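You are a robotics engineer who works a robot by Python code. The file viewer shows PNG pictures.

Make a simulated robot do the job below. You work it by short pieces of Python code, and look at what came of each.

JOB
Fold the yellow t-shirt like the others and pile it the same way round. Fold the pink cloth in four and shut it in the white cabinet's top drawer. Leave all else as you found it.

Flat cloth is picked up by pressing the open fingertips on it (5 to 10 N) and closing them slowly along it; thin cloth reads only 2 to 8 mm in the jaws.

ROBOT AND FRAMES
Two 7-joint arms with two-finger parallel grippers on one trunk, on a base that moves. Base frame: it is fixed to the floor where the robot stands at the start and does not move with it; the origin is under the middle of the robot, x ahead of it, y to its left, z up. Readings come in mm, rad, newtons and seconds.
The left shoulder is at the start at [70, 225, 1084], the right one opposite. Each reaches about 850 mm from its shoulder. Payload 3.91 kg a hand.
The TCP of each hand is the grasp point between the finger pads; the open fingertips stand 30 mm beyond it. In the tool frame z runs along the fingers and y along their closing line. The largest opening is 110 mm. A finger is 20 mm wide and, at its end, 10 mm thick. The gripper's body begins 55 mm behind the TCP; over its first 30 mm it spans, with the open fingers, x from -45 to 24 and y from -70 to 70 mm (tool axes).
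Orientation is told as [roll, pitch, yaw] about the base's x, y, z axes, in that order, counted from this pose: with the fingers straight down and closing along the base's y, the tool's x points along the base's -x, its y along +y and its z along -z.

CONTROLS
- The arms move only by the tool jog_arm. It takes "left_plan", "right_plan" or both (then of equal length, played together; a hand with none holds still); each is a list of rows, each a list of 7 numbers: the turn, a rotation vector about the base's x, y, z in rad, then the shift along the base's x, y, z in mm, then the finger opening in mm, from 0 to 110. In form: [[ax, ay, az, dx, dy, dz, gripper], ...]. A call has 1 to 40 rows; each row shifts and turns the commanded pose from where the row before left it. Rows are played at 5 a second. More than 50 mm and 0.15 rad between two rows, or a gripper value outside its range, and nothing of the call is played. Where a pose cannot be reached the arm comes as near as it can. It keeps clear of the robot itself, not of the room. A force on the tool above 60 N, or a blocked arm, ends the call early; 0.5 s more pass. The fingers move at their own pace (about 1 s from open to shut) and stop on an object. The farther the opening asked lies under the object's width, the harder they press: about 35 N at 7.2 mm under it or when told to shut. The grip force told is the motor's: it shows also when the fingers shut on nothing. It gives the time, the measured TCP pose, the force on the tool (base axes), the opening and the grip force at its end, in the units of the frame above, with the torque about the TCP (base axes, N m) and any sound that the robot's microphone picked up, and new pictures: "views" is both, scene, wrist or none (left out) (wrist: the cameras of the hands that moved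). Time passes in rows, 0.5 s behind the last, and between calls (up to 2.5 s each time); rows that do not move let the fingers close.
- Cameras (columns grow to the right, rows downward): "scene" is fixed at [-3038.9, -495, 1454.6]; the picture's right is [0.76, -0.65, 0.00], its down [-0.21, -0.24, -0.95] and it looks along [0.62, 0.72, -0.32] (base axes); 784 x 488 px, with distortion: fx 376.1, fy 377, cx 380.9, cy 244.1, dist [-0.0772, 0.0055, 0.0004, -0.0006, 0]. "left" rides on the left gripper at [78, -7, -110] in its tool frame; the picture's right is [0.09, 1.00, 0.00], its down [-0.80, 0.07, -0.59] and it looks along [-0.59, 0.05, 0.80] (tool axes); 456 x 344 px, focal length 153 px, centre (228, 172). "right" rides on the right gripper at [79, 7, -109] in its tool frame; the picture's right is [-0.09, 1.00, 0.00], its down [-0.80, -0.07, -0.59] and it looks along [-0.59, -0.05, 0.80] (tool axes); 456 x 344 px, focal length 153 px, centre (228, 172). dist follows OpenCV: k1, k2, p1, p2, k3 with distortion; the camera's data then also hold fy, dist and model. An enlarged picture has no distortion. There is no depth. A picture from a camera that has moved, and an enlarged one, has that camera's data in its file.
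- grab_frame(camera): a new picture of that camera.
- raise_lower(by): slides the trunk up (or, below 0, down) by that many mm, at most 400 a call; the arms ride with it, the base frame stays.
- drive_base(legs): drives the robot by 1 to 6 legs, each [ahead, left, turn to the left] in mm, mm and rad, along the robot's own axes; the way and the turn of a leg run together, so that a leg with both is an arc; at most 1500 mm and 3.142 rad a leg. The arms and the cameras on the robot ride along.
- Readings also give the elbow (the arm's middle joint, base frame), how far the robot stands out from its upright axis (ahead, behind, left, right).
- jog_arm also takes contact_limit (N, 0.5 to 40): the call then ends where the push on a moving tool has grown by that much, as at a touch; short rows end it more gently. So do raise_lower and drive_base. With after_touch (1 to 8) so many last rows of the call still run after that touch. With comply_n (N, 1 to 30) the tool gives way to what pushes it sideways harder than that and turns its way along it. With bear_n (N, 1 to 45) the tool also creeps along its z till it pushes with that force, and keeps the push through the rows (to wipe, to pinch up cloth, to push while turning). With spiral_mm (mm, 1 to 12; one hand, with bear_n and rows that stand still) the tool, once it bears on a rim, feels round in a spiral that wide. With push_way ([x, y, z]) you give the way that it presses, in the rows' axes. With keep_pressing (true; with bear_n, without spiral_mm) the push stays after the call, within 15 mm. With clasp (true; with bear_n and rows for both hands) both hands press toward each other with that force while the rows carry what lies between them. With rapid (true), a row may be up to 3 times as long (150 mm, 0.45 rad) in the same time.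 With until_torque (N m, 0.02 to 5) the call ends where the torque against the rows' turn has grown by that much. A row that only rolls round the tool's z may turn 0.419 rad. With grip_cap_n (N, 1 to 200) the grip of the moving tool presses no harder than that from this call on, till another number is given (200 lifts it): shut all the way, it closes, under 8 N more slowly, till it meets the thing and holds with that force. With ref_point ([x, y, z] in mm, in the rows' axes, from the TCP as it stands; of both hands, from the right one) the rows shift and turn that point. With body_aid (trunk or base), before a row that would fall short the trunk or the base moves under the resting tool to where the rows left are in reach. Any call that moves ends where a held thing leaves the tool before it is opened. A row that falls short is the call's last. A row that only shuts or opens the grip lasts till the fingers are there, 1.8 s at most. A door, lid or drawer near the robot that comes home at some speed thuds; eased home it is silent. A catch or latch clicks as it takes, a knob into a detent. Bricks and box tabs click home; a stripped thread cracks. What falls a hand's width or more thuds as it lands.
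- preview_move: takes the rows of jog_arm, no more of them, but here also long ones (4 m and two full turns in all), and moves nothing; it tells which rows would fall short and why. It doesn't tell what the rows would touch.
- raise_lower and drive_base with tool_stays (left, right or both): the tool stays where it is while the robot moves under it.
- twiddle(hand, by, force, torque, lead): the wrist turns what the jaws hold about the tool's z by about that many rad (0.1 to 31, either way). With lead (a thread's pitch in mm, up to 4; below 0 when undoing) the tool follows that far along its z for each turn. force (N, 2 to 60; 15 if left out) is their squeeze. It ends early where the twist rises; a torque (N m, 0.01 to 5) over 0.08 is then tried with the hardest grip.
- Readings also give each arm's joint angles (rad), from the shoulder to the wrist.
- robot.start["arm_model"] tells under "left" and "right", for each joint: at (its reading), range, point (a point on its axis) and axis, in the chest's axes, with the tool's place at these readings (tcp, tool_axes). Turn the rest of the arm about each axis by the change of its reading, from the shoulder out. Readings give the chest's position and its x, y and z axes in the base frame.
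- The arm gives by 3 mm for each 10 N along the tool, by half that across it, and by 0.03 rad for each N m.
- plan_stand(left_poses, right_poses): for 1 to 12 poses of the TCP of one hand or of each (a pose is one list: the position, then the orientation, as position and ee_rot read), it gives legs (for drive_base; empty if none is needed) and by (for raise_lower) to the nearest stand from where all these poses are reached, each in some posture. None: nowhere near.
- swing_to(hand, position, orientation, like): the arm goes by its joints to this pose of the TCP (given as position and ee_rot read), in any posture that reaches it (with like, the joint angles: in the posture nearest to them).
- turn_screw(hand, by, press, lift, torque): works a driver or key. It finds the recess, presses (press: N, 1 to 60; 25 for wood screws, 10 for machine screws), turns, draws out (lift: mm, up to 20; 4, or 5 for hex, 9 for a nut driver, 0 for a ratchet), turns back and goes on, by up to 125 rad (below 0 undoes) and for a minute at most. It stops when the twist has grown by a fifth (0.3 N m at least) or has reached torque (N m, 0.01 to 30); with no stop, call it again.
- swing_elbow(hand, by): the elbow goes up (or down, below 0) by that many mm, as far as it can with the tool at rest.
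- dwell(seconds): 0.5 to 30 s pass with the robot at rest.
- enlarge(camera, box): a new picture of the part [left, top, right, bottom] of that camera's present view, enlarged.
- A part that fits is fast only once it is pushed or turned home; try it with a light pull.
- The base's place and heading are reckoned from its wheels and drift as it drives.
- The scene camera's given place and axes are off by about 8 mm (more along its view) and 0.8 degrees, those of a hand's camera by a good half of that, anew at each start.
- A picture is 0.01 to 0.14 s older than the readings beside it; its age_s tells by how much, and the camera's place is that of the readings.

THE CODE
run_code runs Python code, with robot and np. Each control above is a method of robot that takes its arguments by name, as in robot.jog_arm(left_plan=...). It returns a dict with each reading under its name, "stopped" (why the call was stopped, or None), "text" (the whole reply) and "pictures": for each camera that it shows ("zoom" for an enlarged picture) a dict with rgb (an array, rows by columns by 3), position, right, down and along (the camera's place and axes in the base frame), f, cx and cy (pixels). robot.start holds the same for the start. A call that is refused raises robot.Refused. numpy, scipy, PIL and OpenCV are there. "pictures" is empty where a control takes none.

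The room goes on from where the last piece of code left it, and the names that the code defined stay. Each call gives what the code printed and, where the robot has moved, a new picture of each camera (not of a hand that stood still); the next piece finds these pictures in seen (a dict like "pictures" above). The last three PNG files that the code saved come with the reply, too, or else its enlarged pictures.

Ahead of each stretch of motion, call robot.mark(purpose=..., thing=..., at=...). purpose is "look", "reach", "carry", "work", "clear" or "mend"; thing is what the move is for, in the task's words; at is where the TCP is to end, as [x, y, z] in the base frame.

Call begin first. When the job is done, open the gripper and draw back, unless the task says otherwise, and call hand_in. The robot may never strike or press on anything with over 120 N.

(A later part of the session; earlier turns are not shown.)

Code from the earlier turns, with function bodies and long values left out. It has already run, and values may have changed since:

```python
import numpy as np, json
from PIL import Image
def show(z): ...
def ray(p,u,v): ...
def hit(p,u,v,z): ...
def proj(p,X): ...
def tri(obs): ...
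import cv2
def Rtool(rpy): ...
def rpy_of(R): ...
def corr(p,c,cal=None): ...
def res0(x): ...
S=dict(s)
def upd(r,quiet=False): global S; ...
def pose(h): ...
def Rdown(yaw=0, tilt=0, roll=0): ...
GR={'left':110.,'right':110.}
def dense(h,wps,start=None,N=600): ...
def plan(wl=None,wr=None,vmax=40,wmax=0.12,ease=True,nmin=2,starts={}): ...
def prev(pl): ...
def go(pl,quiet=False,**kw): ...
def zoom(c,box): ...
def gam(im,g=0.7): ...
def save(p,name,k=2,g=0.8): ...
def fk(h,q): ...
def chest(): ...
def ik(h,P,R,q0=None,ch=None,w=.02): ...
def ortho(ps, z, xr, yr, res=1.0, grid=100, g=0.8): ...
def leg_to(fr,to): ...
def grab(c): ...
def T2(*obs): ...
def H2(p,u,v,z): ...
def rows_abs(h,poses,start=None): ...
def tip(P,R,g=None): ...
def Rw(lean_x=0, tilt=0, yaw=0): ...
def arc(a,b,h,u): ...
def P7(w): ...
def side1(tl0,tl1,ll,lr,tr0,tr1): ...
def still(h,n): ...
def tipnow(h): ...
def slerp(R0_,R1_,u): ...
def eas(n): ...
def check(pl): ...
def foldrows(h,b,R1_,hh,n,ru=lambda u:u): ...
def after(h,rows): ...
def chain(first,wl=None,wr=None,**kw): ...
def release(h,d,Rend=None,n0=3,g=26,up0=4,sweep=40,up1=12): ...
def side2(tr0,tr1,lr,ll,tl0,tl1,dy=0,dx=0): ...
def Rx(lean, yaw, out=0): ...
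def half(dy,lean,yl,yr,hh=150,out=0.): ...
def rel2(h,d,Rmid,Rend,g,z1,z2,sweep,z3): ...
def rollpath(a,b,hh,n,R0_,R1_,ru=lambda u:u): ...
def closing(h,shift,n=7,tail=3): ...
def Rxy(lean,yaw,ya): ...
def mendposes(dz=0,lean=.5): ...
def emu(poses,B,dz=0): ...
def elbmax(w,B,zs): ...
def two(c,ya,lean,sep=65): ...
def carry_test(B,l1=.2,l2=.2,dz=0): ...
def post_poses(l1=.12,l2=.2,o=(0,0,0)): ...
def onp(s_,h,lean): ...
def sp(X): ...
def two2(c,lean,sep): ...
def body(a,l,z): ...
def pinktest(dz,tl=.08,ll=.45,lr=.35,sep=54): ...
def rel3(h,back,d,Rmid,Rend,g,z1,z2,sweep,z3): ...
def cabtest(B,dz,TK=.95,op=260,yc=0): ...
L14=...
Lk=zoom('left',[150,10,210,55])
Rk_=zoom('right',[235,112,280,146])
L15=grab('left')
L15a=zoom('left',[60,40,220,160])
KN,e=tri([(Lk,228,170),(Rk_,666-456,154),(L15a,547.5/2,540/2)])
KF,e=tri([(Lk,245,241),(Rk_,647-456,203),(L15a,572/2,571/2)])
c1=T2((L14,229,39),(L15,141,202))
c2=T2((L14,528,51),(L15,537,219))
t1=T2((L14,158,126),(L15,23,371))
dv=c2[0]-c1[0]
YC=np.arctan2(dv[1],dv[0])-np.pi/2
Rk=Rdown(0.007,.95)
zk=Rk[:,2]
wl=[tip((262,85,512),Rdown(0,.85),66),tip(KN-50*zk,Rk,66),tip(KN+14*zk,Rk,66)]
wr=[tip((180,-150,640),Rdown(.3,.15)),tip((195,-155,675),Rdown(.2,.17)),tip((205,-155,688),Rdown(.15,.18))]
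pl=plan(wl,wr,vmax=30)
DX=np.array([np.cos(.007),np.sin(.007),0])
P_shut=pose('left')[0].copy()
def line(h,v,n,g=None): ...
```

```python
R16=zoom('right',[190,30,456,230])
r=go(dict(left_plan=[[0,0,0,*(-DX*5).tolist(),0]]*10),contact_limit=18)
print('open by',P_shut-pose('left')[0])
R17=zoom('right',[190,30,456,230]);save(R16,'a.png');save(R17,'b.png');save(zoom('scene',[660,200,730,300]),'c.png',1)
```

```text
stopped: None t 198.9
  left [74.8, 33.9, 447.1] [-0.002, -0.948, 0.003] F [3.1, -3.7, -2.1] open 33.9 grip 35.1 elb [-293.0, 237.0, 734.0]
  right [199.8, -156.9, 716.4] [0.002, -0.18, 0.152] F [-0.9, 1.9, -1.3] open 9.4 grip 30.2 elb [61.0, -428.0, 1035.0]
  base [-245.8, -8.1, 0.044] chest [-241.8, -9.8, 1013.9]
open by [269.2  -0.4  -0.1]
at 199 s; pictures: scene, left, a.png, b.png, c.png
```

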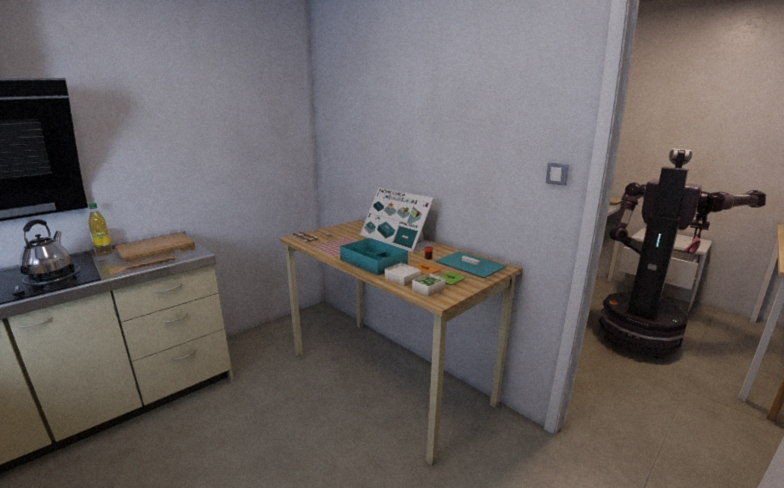

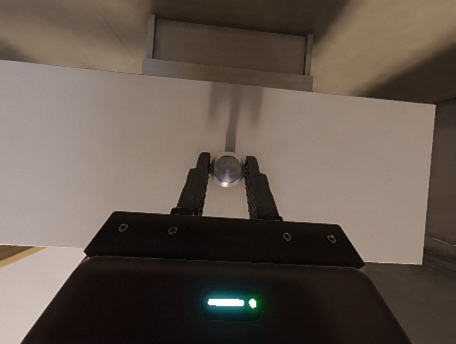

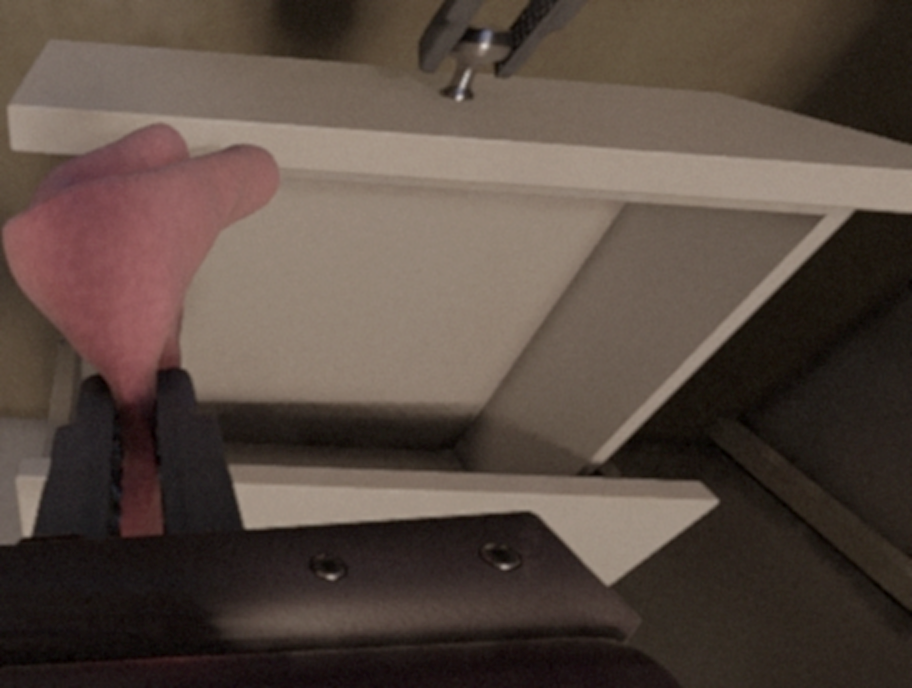

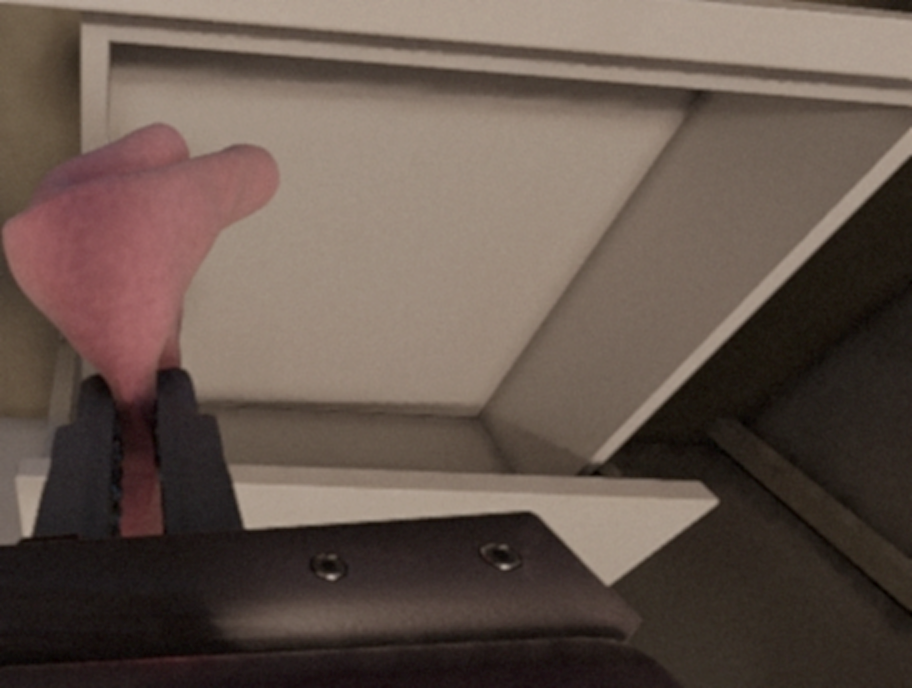

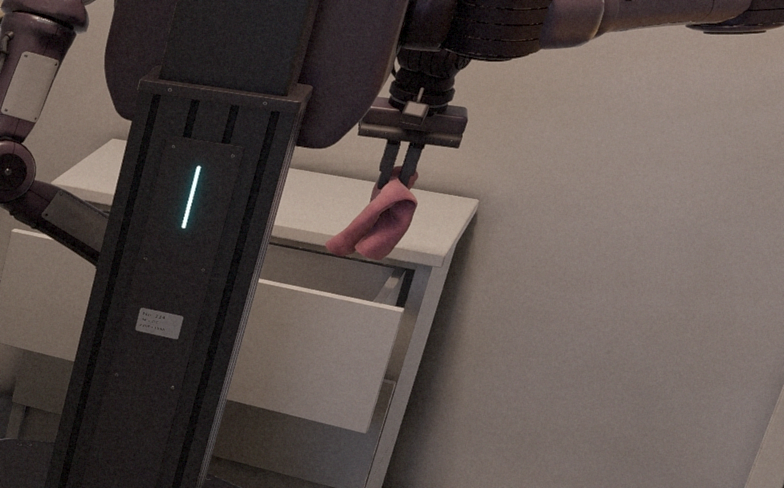

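```python
def hitp(p,u,v,ax,val):
    o,d=ray(p,u/2,v/2);return o+d*(val-o[ax])/d[ax]
R16s=dict(R16);R16s['position']=R16['position']-[50.3,0,0]
print('back corner',T2((R16s,455,449),(R17,481,416)))
for zz in (490,510): print('right inner wall',H2(R17,109,42,zz),'outer',H2(R17,81,25,zz))
yr=H2(R17,109,42,500)[1];yl=70-yr;print(yr,yl)
print('floor',hitp(R17,481,416,1,yl),hitp(R17,700,93,1,yl),'wall top',hitp(R17,590,463,1,yl),hitp(R17,910,130,1,yl))
print('front top',H2(R17,500,8,535),H2(R17,500,48,535),'cab top edge',H2(R17,400,490,560))
sc=robot.enlarge(camera='scene',box=[680,225,705,260])['pictures']['zoom']
print('cloth lowest',hitp(sc,0,0,0,200) if 0 else '', tipnow('right'))
```

```text
back corner (array([442.7, 241.3, 374.7]), [1.3, 1.3])
right inner wall [ 144.2 -169.6  490. ] outer [ 138.9 -182.9  490. ]
right inner wall [ 141.9 -169.5  510. ] outer [ 137.  -181.9  510. ]
-169.569921423328 239.569921423328
floor [440.6 239.6 378.4] [159.3 239.6 372.6] wall top [386.3 239.6 507. ] [151.6 239.6 505. ]
front top [119.  -14.3 535. ] [130.9  -7.1 535. ] cab top edge [371.2  49.1 560. ]
cloth lowest  [ 205.1 -156.   686.9]
at 199 s; pictures: 408_zoom.png
```

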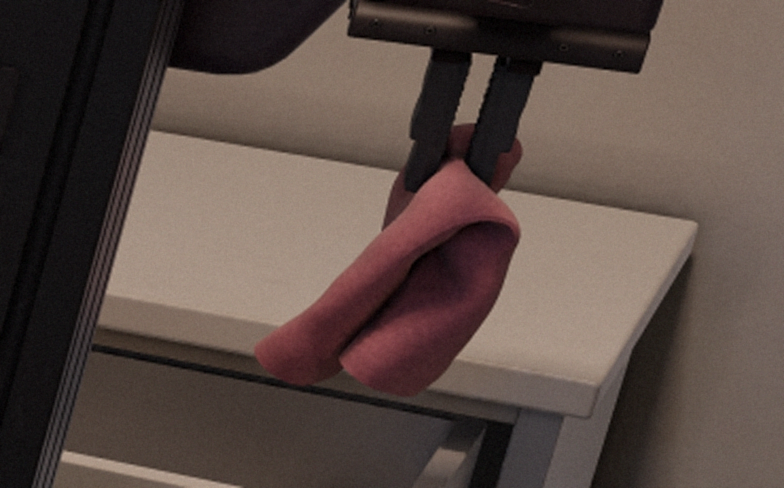

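```python
wr=[tip((250,-40,672),Rdown(.08,.1)),tip((266,55,585),Rdown(0,.04)),tip((270,78,480),Rdown(0,.02)),tip((270,52,442),Rdown(0,.02)),tip((270,14,410),Rdown(0,.02)),tip((270,-20,393),Rdown(0,.02))]
pl=plan(None,wr,vmax=28)
ex=dict(right_plan=pl['right_plan']+[[0,0,0,0,-36,8,30],[0,0,0,0,0,180,30]])
if check(ex):
    robot.mark(purpose='carry',thing='folded pink cloth into the top drawer',at=[270,-20,423])
    r=go(pl)
    R18=grab('right');save(R18,'a.png');save(zoom('right',[130,10,430,235]),'b.png')
    print(tipnow('right'))
```

```text
right_plan 21 max step 180.0 0.026
21 rows: every row is in reach
stopped: None t 203.4
  left [74.3, 33.9, 447.2] [0.0, -0.946, 0.003] F [2.5, -6.1, -2.1] open 33.9 grip 35.0 elb [-294.0, 237.0, 733.0]
  right [269.9, -18.6, 422.4] [-0.003, -0.023, 0.0] F [0.1, 2.6, -0.5] open 9.4 grip 30.1 elb [90.0, -164.0, 865.0]
  base [-245.8, -8.1, 0.044] chest [-241.5, -8.8, 1012.3]
[270.6 -18.7 392.4]
at 203 s; pictures: scene, right, a.png, b.png
```

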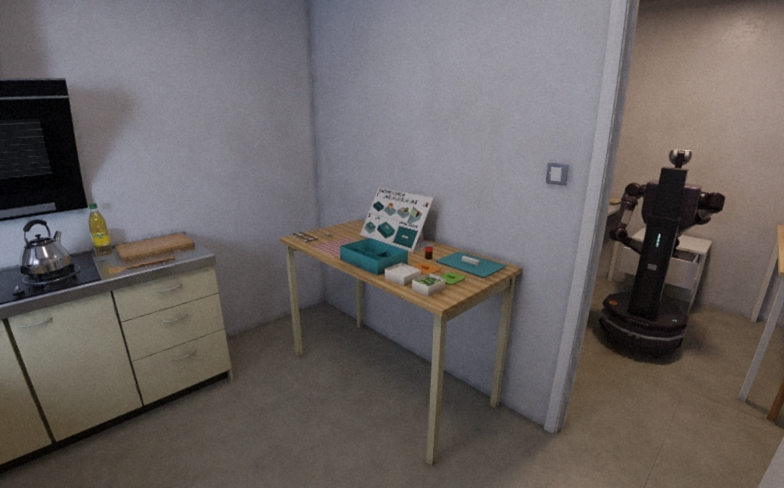

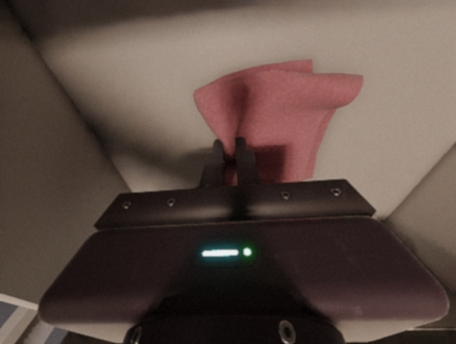

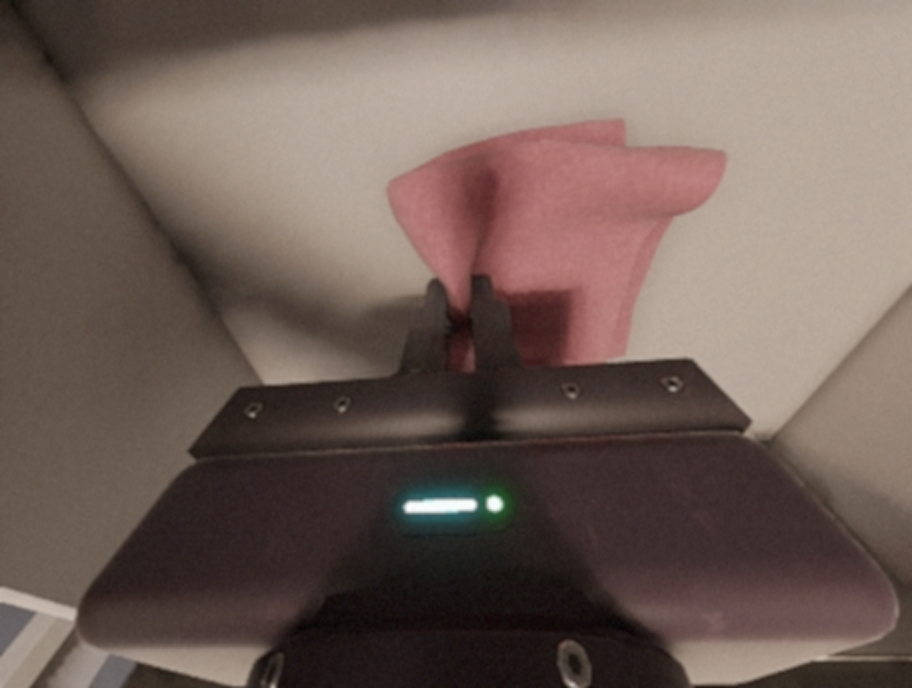

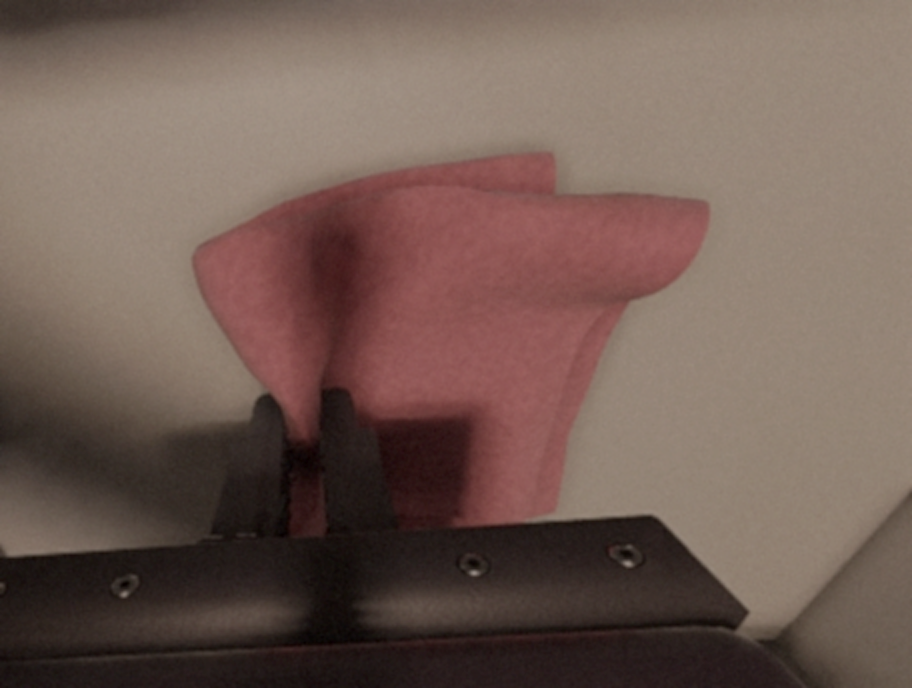

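```python
first=dict(right_plan=[[0,0,0,0,-3,2,22],[0,0,0,0,-6,2,36],[0,0,0,0,-6,2,44],[0,0,0,0,-6,4,44],[0,0,0,0,-5,10,44]])
wr=[tip((268,-46,500),Rdown(0,.03),60),tip((262,-45,590),Rdown(0,.06),70)]
pl=chain(first,None,wr,vmax=35)
if check(pl):
    robot.mark(purpose='clear',thing='pink cloth in the drawer',at=[260,-45,620])
    r=go(pl)
    R19=grab('right');R19a=zoom('right',[185,50,335,162]);save(R19a,'a.png')
    Image.fromarray(ortho([R19,R19a],392,(160,380),(-110,140),.4,grid=20)).save('b.png')
```

```text
right_plan 12 max step 33.8 0.012
12 rows: every row is in reach
stopped: None t 206.3
  left [74.2, 33.9, 447.2] [0.0, -0.948, 0.003] F [1.5, -4.2, -2.1] open 33.9 grip 34.9 elb [-294.0, 237.0, 733.0]
  right [259.8, -46.0, 621.0] [0.003, -0.058, -0.002] F [-0.4, 0.4, -2.5] open 68.6 grip 0.2 elb [128.0, -292.0, 978.0]
  base [-245.8, -8.1, 0.044] chest [-241.4, -9.2, 1012.5]
at 206 s; pictures: scene, right, a.png, b.png
```

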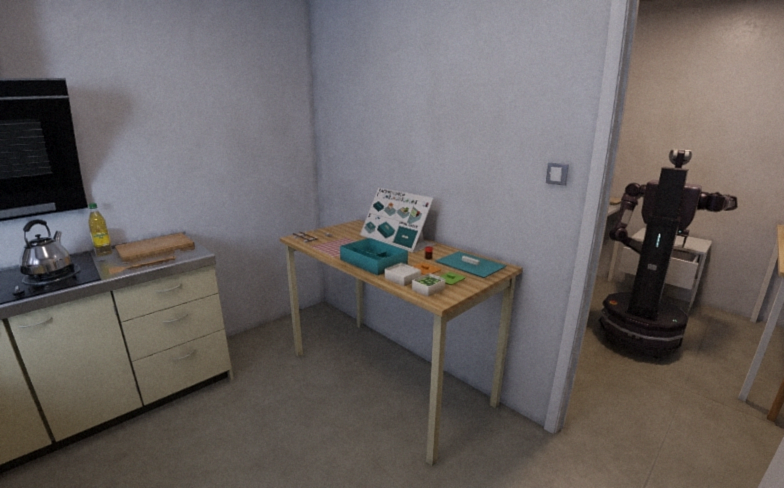

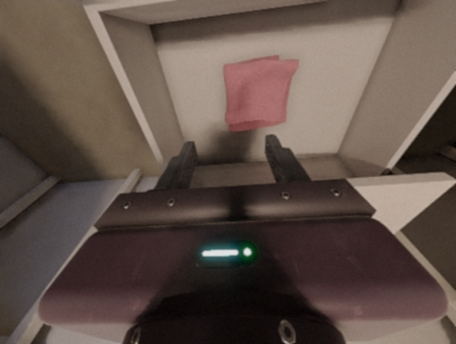

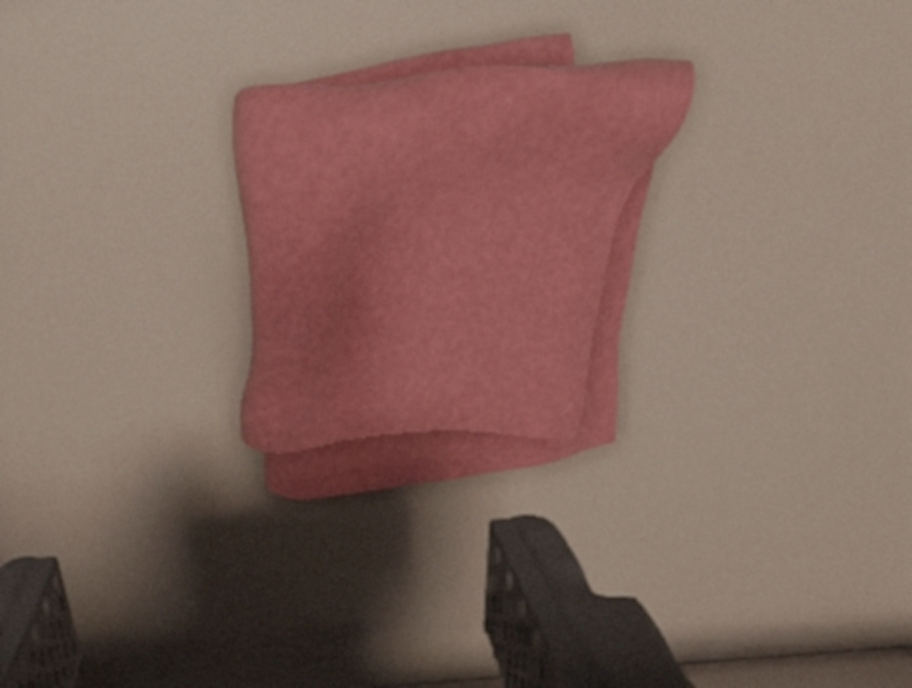

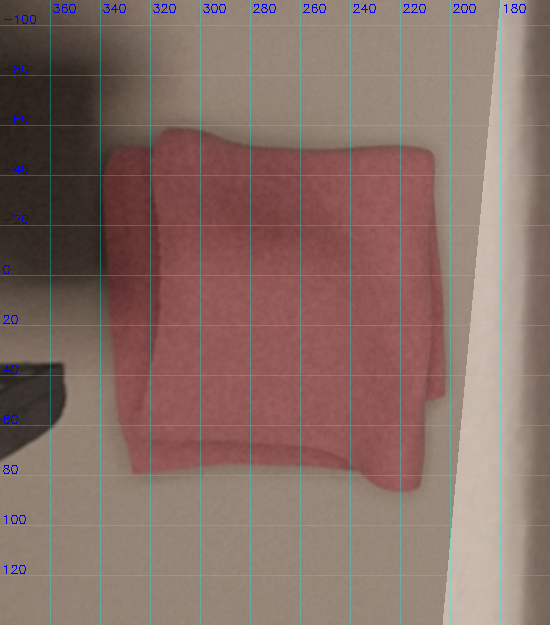

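```python
print('lower corner',T2((R18,624,119),(R19a,572,34)))
print('top corner',T2((R18,725,152),(R19a,693,62)))
print('L3 corner',T2((R18,627,355),(R19a,615,440)))
print('fold corner',T2((R18,389,188),(R19a,237,93)))
a=zoom('right',[252,95,300,135]);b_=zoom('right',[255,50,305,90])
def enh(p):
    im=cv2.GaussianBlur(p['rgb'].astype(np.float32),(0,0),1.2)[...,0];lo,hi=np.percentile(im,[1,70]);return np.clip((im-lo)/(hi-lo+20)*255,0,255).astype(np.uint8)
Image.fromarray(np.vstack([np.hstack([a['rgb'],b_['rgb']]),np.hstack([np.dstack([enh(a)]*3),np.dstack([enh(b_)]*3)])])).save('a.png')
```

```text
lower corner (array([203. ,  50.1, 387.1]), [0.2, 0.2])
top corner (array([212.7,  78.6, 408.4]), [1.9, 1.9])
L3 corner (array([329.9,  83.3, 382.9]), [0.7, 0.7])
fold corner (array([212.6, -47. , 393.8]), [5.7, 5.7])
at 206 s; pictures: a.png
```

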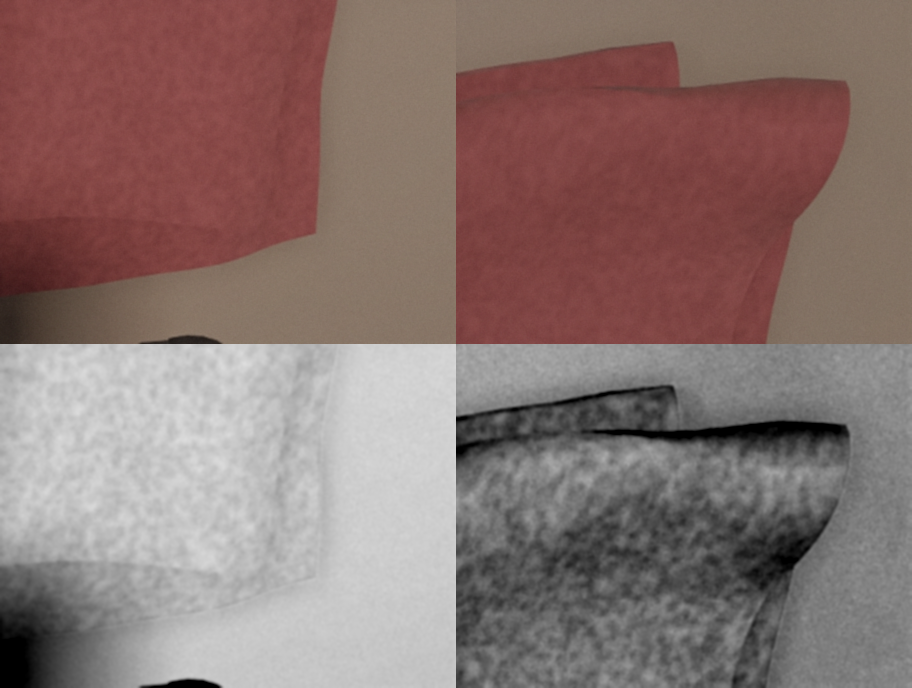

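```python
RB=Rdown(np.pi/2,0)
wr=[tip((265,20,520),Rdown(.85,0),45),tip((268,62,430),Rdown(1.5,0),30),tip((268,68,395),RB,30)]
pl=plan(None,wr,vmax=32,wmax=.135)
mend=[tip((268,68,378),RB),tip((268,42,432),RB),tip((268,0,462),RB),tip((268,-35,450),RB),tip((268,-5,445),RB),tip((268,24,418),RB),tip((268,42,386),RB),tip((262,0,600),Rdown(1.0,0))]
ex=dict(right_plan=pl['right_plan']+rows_abs('right',mend,start=after('right',pl['right_plan'])))
ok=check(ex)
if ok:
    robot.mark(purpose='mend',thing="pink cloth's overshooting top half",at=[268,68,408])
    r=go(pl)
    R20=grab('right');R20a=zoom('right',[110,10,360,200]);save(R20a,'a.png')
    Image.fromarray(ortho([R20,R20a],386,(170,370),(-80,120),.3,grid=20)).save('b.png')
```

```text
right_plan 23 max step 218.2 0.571
23 rows: right hand would fall short: row 14, 15, 16, 17, 22, 23 (row 14: the arm would meet the robot's body; short by 16.0 mm and 0.035 rad; another posture of the arm reaches the last pose; with body_aid the robot looks for a place from which the rows are in reach)
at 206 s; pictures: scene
```

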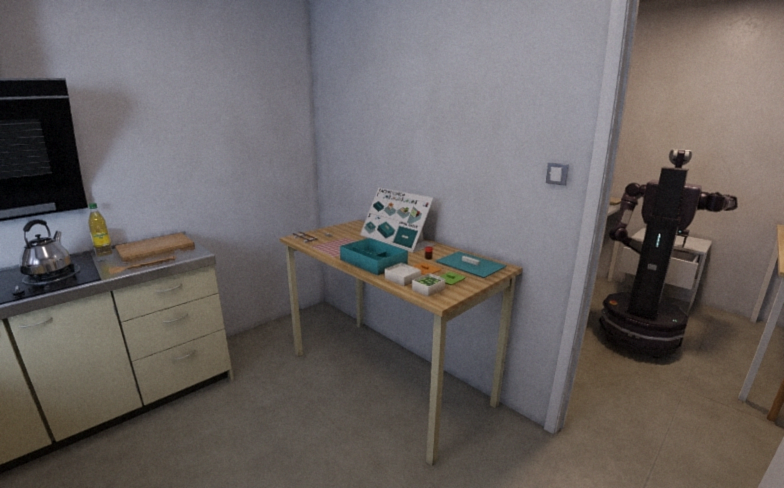

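```python
def mk(t,x=264):
    RB=Rdown(np.pi/2,t)
    wr=[tip((x-2,20,520),Rdown(.85,t*.6),45),tip((x,62,430),Rdown(1.5,t),30),tip((x,68,396),RB,30)]
    pl=plan(None,wr,vmax=32,wmax=.135)
    mend=[tip((x,68,378),RB),tip((x,42,432),RB),tip((x,0,462),RB),tip((x,-35,450),RB),tip((x,-5,445),RB),tip((x,24,418),RB),tip((x,42,386),RB),tip((x-2,0,600),Rdown(1.0,.1))]
    return pl,dict(right_plan=pl['right_plan']+rows_abs('right',mend,start=after('right',pl['right_plan'])))
for t in (.2,.3,.4): print(t);prev(mk(t)[1])
```

```text
0.2
23 rows: right hand would fall short: row 16 (row 16: the arm would meet the robot's body; short by 10.0 mm and 0.0 rad; another posture of the arm reaches the last pose; with body_aid the robot looks for a place from which the rows are in reach)
0.3
23 rows: every row is in reach
0.4
23 rows: every row is in reach
at 206 s; pictures: scene
```

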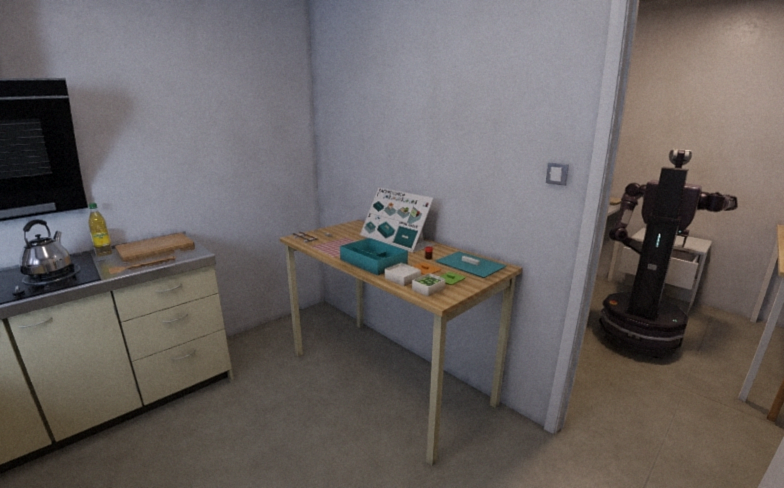

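```python
RB=Rdown(np.pi/2,.3)
wr=[tip((262,18,520),Rdown(.85,.18),45),tip((266,56,430),Rdown(1.5,.3),32),tip((266,65,399),RB,32)]
pl=plan(None,wr,vmax=32,wmax=.135)
if check(pl):
    robot.mark(purpose='mend',thing="pink cloth's overshooting top half",at=[266,61,410])
    r=go(pl)
    R20=grab('right');R20a=zoom('right',[110,10,360,200]);save(R20a,'a.png')
    Image.fromarray(ortho([R20,R20a],386,(170,370),(-80,120),.3,grid=20)).save('b.png')
    print(tipnow('right'))
```

```text
right_plan 15 max step 22.4 0.143
15 rows: every row is in reach
stopped: None t 209.9
  left [74.2, 33.9, 447.2] [0.0, -0.946, 0.003] F [1.3, -4.3, -2.0] open 33.9 grip 34.9 elb [-294.0, 237.0, 733.0]
  right [266.4, 56.7, 426.9] [-0.004, -0.293, 1.571] F [0.5, 0.1, 0.0] open 32.8 grip 0.1 elb [89.0, -164.0, 864.0]
  base [-245.8, -8.1, 0.044] chest [-241.5, -8.8, 1012.1]
[266.5  65.4 398.2]
at 210 s; pictures: scene, right, a.png, b.png
```

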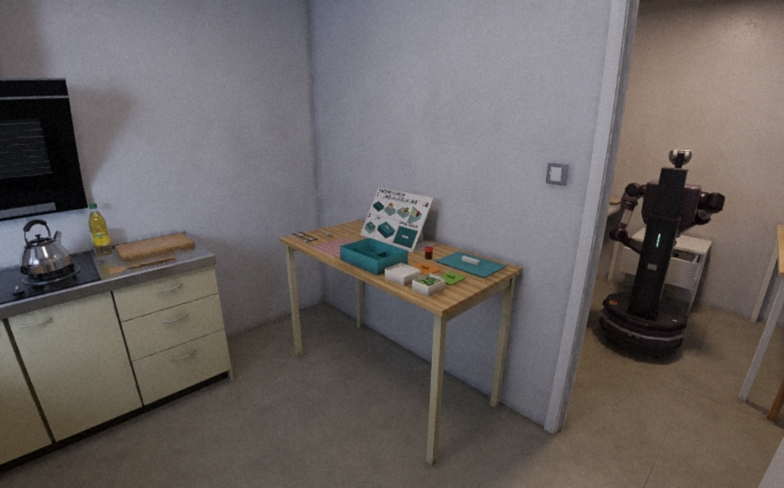

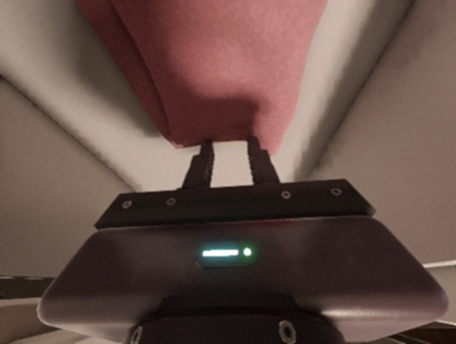

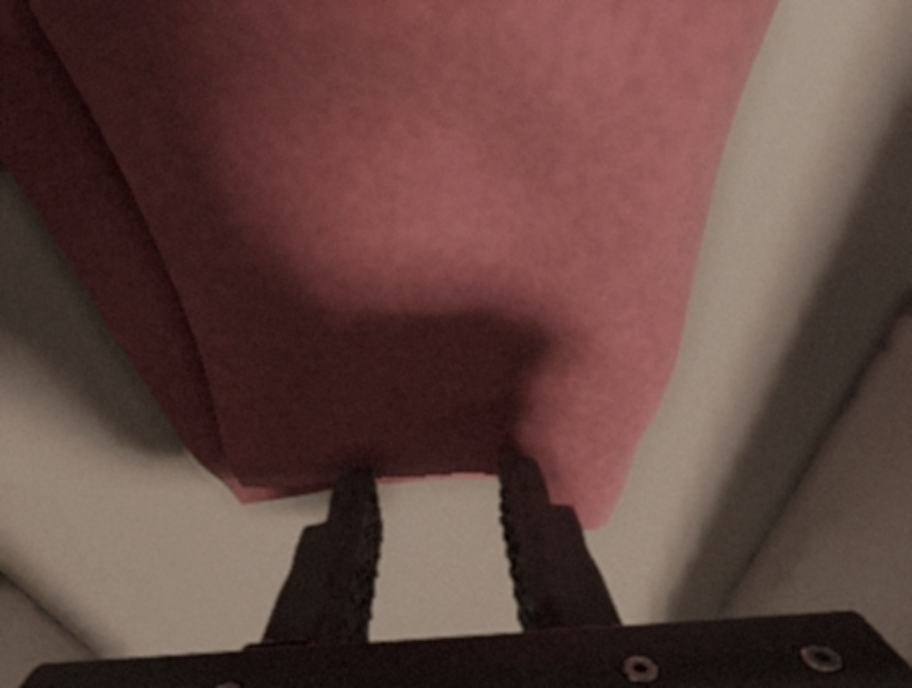

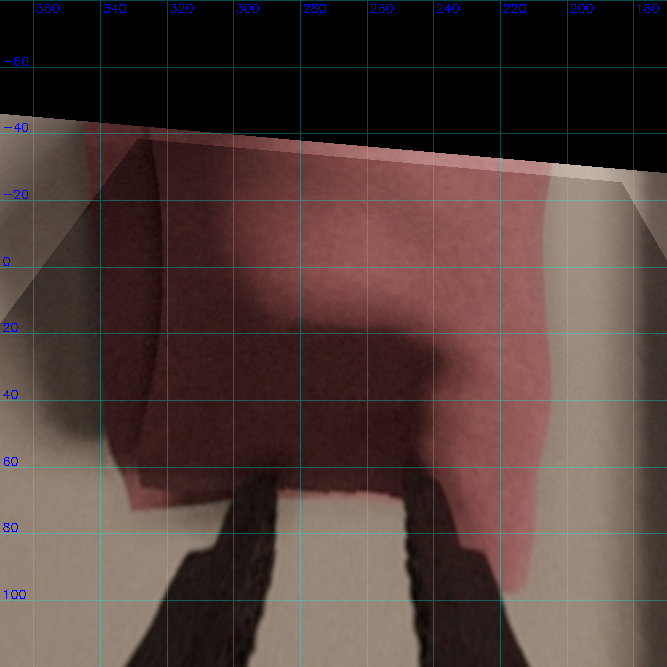

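```python
pl=dict(right_plan=still('right',9));pl['right_plan'][0][4]=-1.5
r=go(pl,bear_n=7);print(tipnow('right'))
if S['right_contact_force'][2]>4:
    r=go(dict(right_plan=closing('right',(0,0,0),7)),bear_n=7)
R21=grab('right');save(zoom('right',[110,10,360,200]),'a.png',g=.6);print(tipnow('right'))
```

```text
stopped: None t 211.9
  left [74.2, 33.9, 447.2] [0.0, -0.946, 0.003] F [1.7, -5.7, -2.1] open 33.9 grip 34.9 elb [-294.0, 237.0, 733.0]
  right [267.0, 60.9, 411.9] [-0.004, -0.295, 1.569] F [-0.2, 0.2, 3.3] open 32.8 grip 0.0 elb [71.0, -141.0, 848.0]
  base [-245.8, -8.1, 0.044] chest [-241.8, -8.6, 1012.1]
[267.1  69.6 383.2]
[267.1  69.6 383.2]
at 212 s; pictures: scene, right, a.png
```

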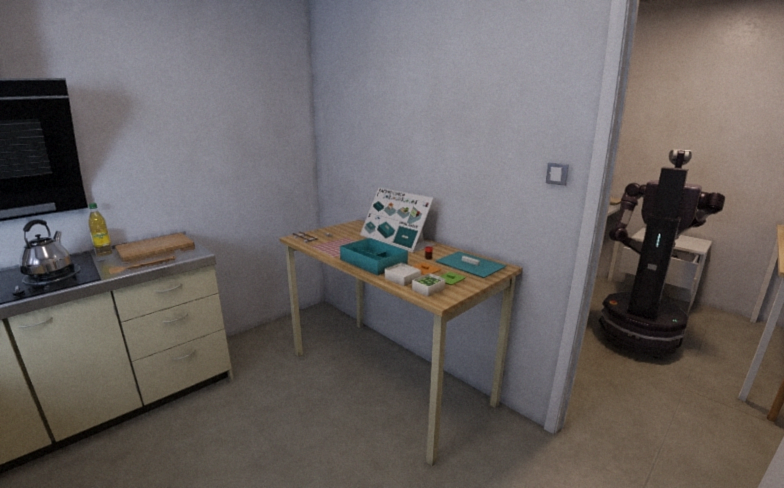

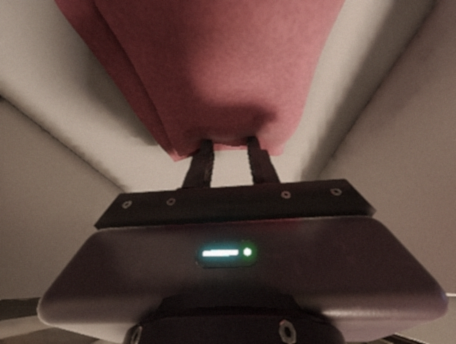

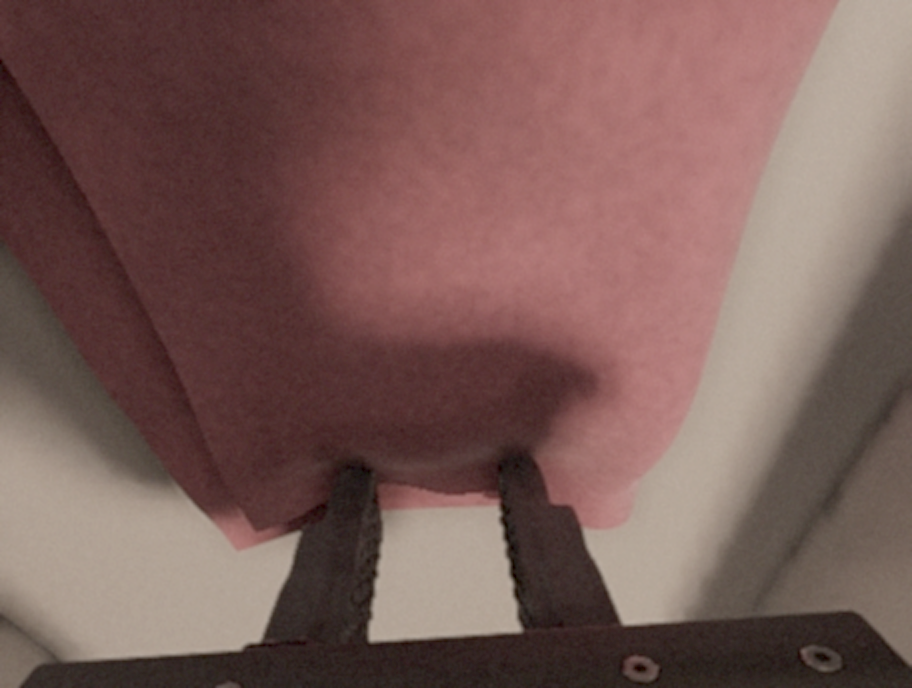

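```python
print(r['text'][:1200])
r=go(dict(right_plan=still('right',3)+closing('right',(0,0,0),7)),bear_n=7)
R21=grab('right');save(zoom('right',[110,10,360,200]),'a.png',g=.6);print(tipnow('right'))
```

```text
t: 211.9
left_position: [74.2, 33.9, 447.2]
left_ee_rot: [0.0, -0.946, 0.003]
left_contact_force: [1.7, -5.7, -2.1]
left_mean force: [1.32, -5.15, -2.1]
left_torque: [0.43, -0.22, 0.08]
left_opening: 33.9
left_finger_force: 34.9
left_joint angles: [-0.412, 0.127, -0.874, 1.482, 0.799, -0.141, 0.178]
left_elbow: [-294.0, 237.0, 733.0]
right_position: [267.0, 60.9, 411.9]
right_ee_rot: [-0.004, -0.295, 1.569]
right_contact_force: [-0.2, 0.2, 3.3]
right_mean force: [-0.45, 0.52, 1.36]
right_torque: [-0.16, -0.09, 0.35]
right_opening: 32.8
right_finger_force: 0.0
right_joint angles: [1.012, -0.211, -2.238, 0.419, -0.59, 0.351, 1.009]
right_elbow: [71.0, -141.0, 848.0]
right joints allow a turn about the tool's z of: [0.698, -4.363]
trunk travel left (down, up): [-507.0, 433.0]
robot x, y, heading: [-245.8, -8.1, 0.044]
stands out: [570.0, 260.0, 320.0, 290.0]
chest position: [-241.8, -8.6, 1012.1]
chest axes: [[0.9989, 0.0465, -0.0027], [-0.0465, 0.9989, -0.0001], [0.0027, 0.0002, 1.0]]
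stopped: None t 216.3
  left [74.2, 33.9, 447.2] [0.0, -0.946, 0.003] F [1.4, -5.2, -2.1] open 33.9 grip 34.8 elb [-294.0, 237.0, 733.0]
  right [266.9, 62.2, 409.1] [-0.007, -0.3, 1.572] F [-0.9, 0.6, 7.0] open 3.9 grip 28.8 elb [67.0, -136.0, 844.0]
  base [-245.8, -8.1, 0.044] chest [-242.4, -8.7, 1012.1]
[267.1  71.1 380.4]
at 216 s; pictures: scene, right, a.png
```

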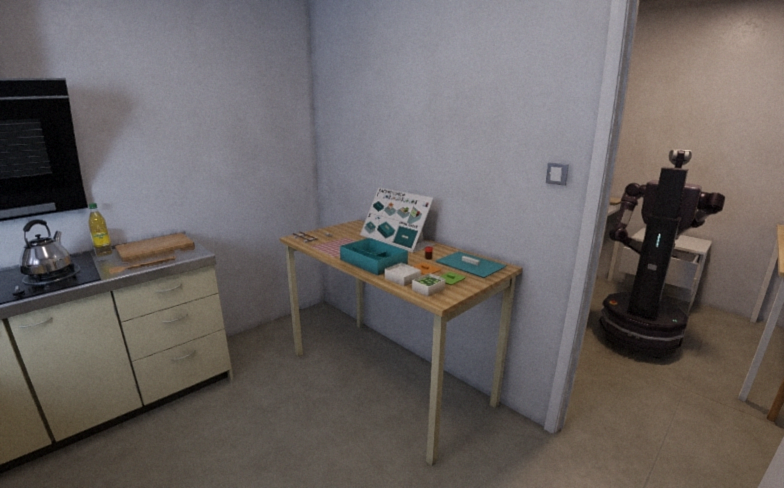

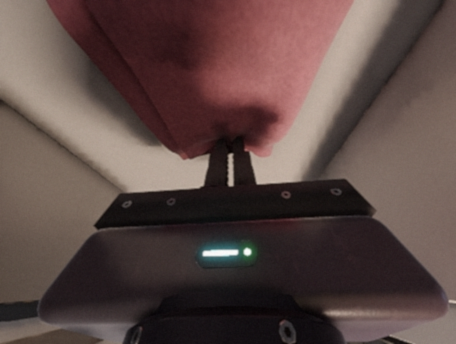

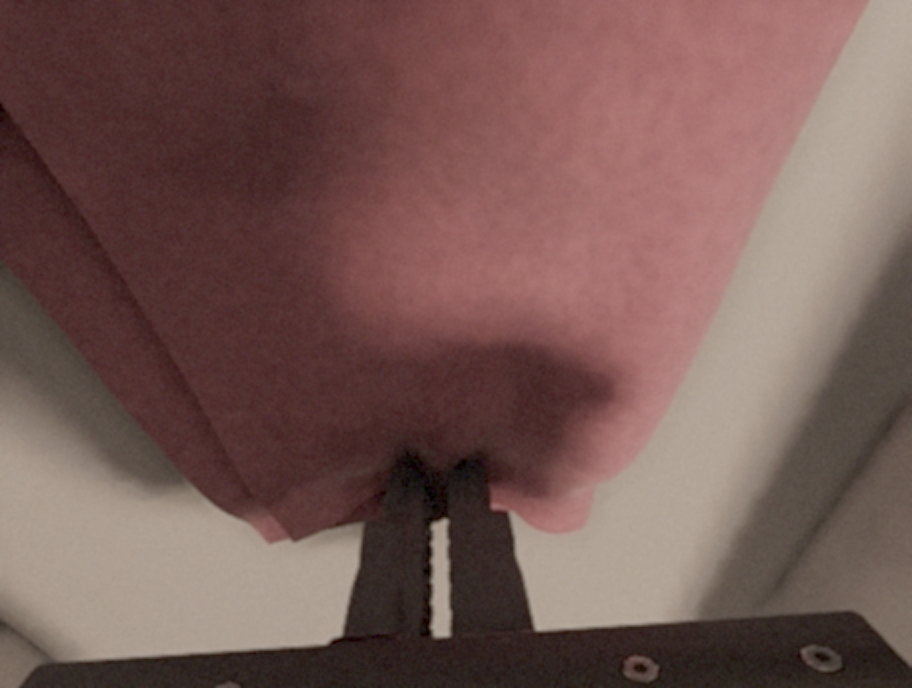

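```python
pl=plan(None,[tip((267,62,405),RB),tip((267,46,428),RB)],vmax=14)
if check(pl):
    r=go(pl)
    R22=grab('right');R22a=zoom('right',[100,20,350,210]);save(R22a,'a.png',g=.55);print(tipnow('right'))
```

```text
right_plan 6 max step 12.6 0.003
6 rows: every row is in reach
stopped: None t 218.3
  left [74.2, 33.9, 447.2] [-0.002, -0.946, 0.003] F [1.1, -3.6, -2.0] open 33.9 grip 35.2 elb [-294.0, 238.0, 733.0]
  right [266.1, 36.9, 454.8] [0.005, -0.298, 1.569] F [0.7, 1.8, -0.7] open 3.9 grip 28.7 elb [108.0, -206.0, 886.0]
  base [-245.8, -8.1, 0.044] chest [-241.5, -8.9, 1012.0]
[266.   45.7 426.1]
at 218 s; pictures: scene, right, a.png
```

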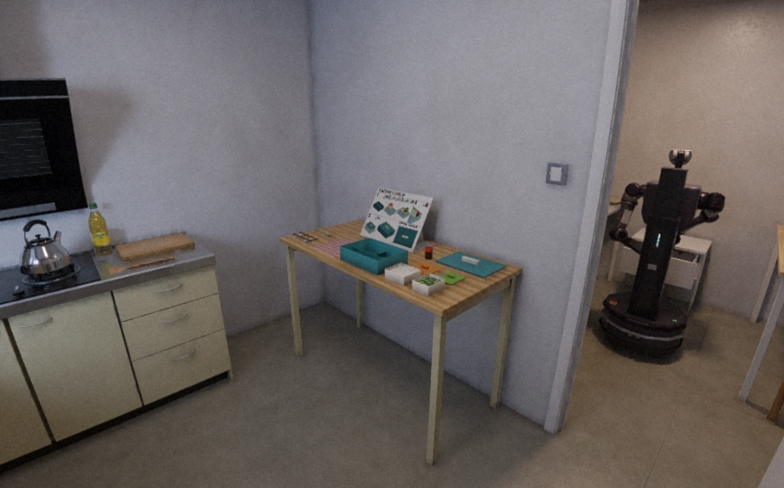

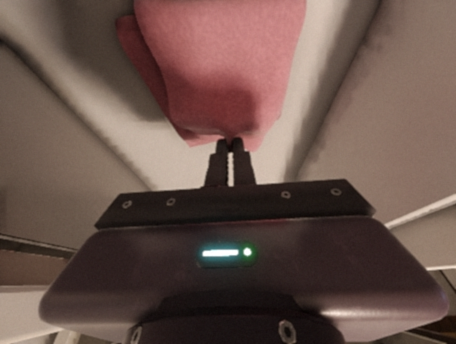

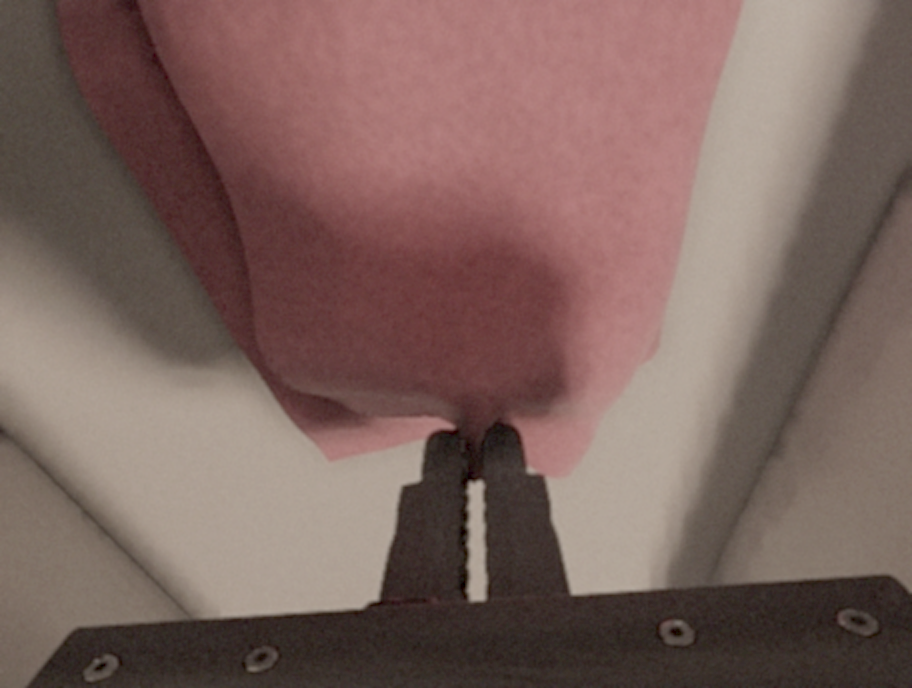

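```python
for zz in (380,390,400,415):
    print(zz,'L3 corner',H2(R22a,330,460,zz),'closed corner',H2(R22a,570,475,zz),'lower closed corner',H2(R22a,655,352,zz))
print(tri([(R22a,165,230),(R21,186,158)]),tri([(R22a,165,230),(R19a,615/2,220)]))
Image.fromarray(ortho([R22,R22a],382,(170,370),(-80,130),.3,grid=20,g=.6)).save('b.png')
```

```text
380 L3 corner [325.6  83.2 380. ] closed corner [229.4 103.3 380. ] lower closed corner [204.5  47.4 380. ]
390 L3 corner [321.7  73.8 390. ] closed corner [231.4  92.7 390. ] lower closed corner [208.2  40.2 390. ]
400 L3 corner [317.8  64.5 400. ] closed corner [233.5  82.1 400. ] lower closed corner [211.8  33.1 400. ]
415 L3 corner [312.   50.4 415. ] closed corner [236.6  66.2 415. ] lower closed corner [217.2  22.4 415. ]
(array([335.6, 113.8, 349.2]), [2.6, 2.6]) (array([327.6,  82.3, 382.3]), [2.7, 2.7])
at 218 s; pictures: b.png
```

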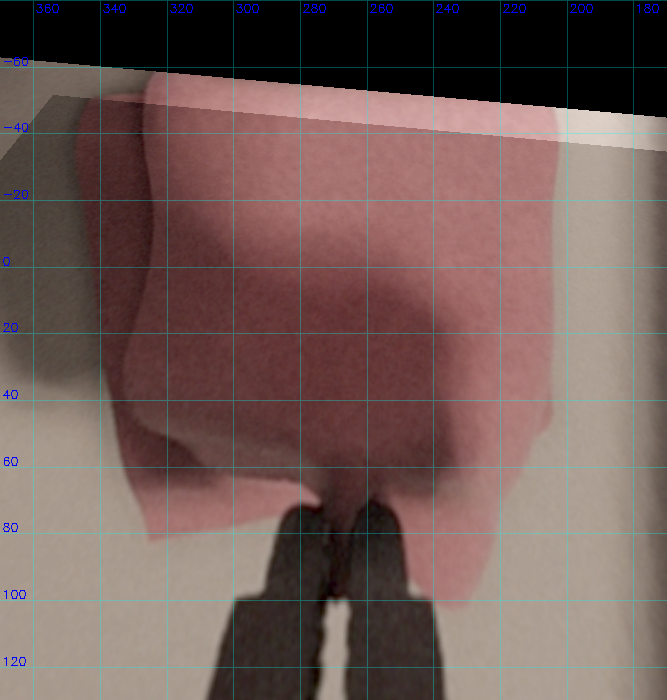

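```python
pl=plan(None,[tip((267,65,405),RB),tip((267,71,385),RB)],vmax=16)
pl['right_plan']+=[[0,0,0,0,0,0,18],[0,0,0,0,0,0,32],[0,0,0,0,0,2,36],[0,0,0,0,0,8,44],[0,0,0,0,-2,12,44]]
if check(pl):
    r=go(pl)
    r=upd(robot.raise_lower(by=-60,tool_stays='both'))
    R22=grab('right');R22a=zoom('right',[100,10,370,214]);save(R22a,'a.png',g=.55);print(tipnow('right'))
    Image.fromarray(ortho([R22,R22a],384,(170,370),(-80,130),.3,grid=20,g=.6)).save('b.png')
```

```text
right_plan 9 max step 17.1 0.003
9 rows: every row is in reach
stopped: None t 221.1
  left [74.1, 33.9, 447.2] [-0.002, -0.946, 0.003] F [1.0, -3.8, -2.1] open 33.9 grip 34.9 elb [-294.0, 238.0, 733.0]
  right [267.3, 59.6, 434.6] [0.002, -0.298, 1.569] F [-0.9, 1.7, -2.0] open 43.7 grip 0.0 elb [90.0, -168.0, 865.0]
  base [-245.8, -8.1, 0.044] chest [-241.6, -8.8, 1012.0]
stopped: None t 222.8
  left [74.0, 34.0, 447.3] [-0.003, -0.941, 0.004] F [0.3, -5.5, -2.1] open 33.9 grip 35.0 elb [-310.0, 252.0, 681.0]
  right [267.7, 59.9, 435.5] [0.002, -0.3, 1.571] F [0.7, 2.5, -1.2] open 43.7 grip 0.0 elb [117.0, -207.0, 848.0]
  base [-245.8, -8.1, 0.044] chest [-241.8, -8.8, 952.5]
[267.6  68.8 406.8]
at 223 s; pictures: scene, right, a.png, b.png
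```

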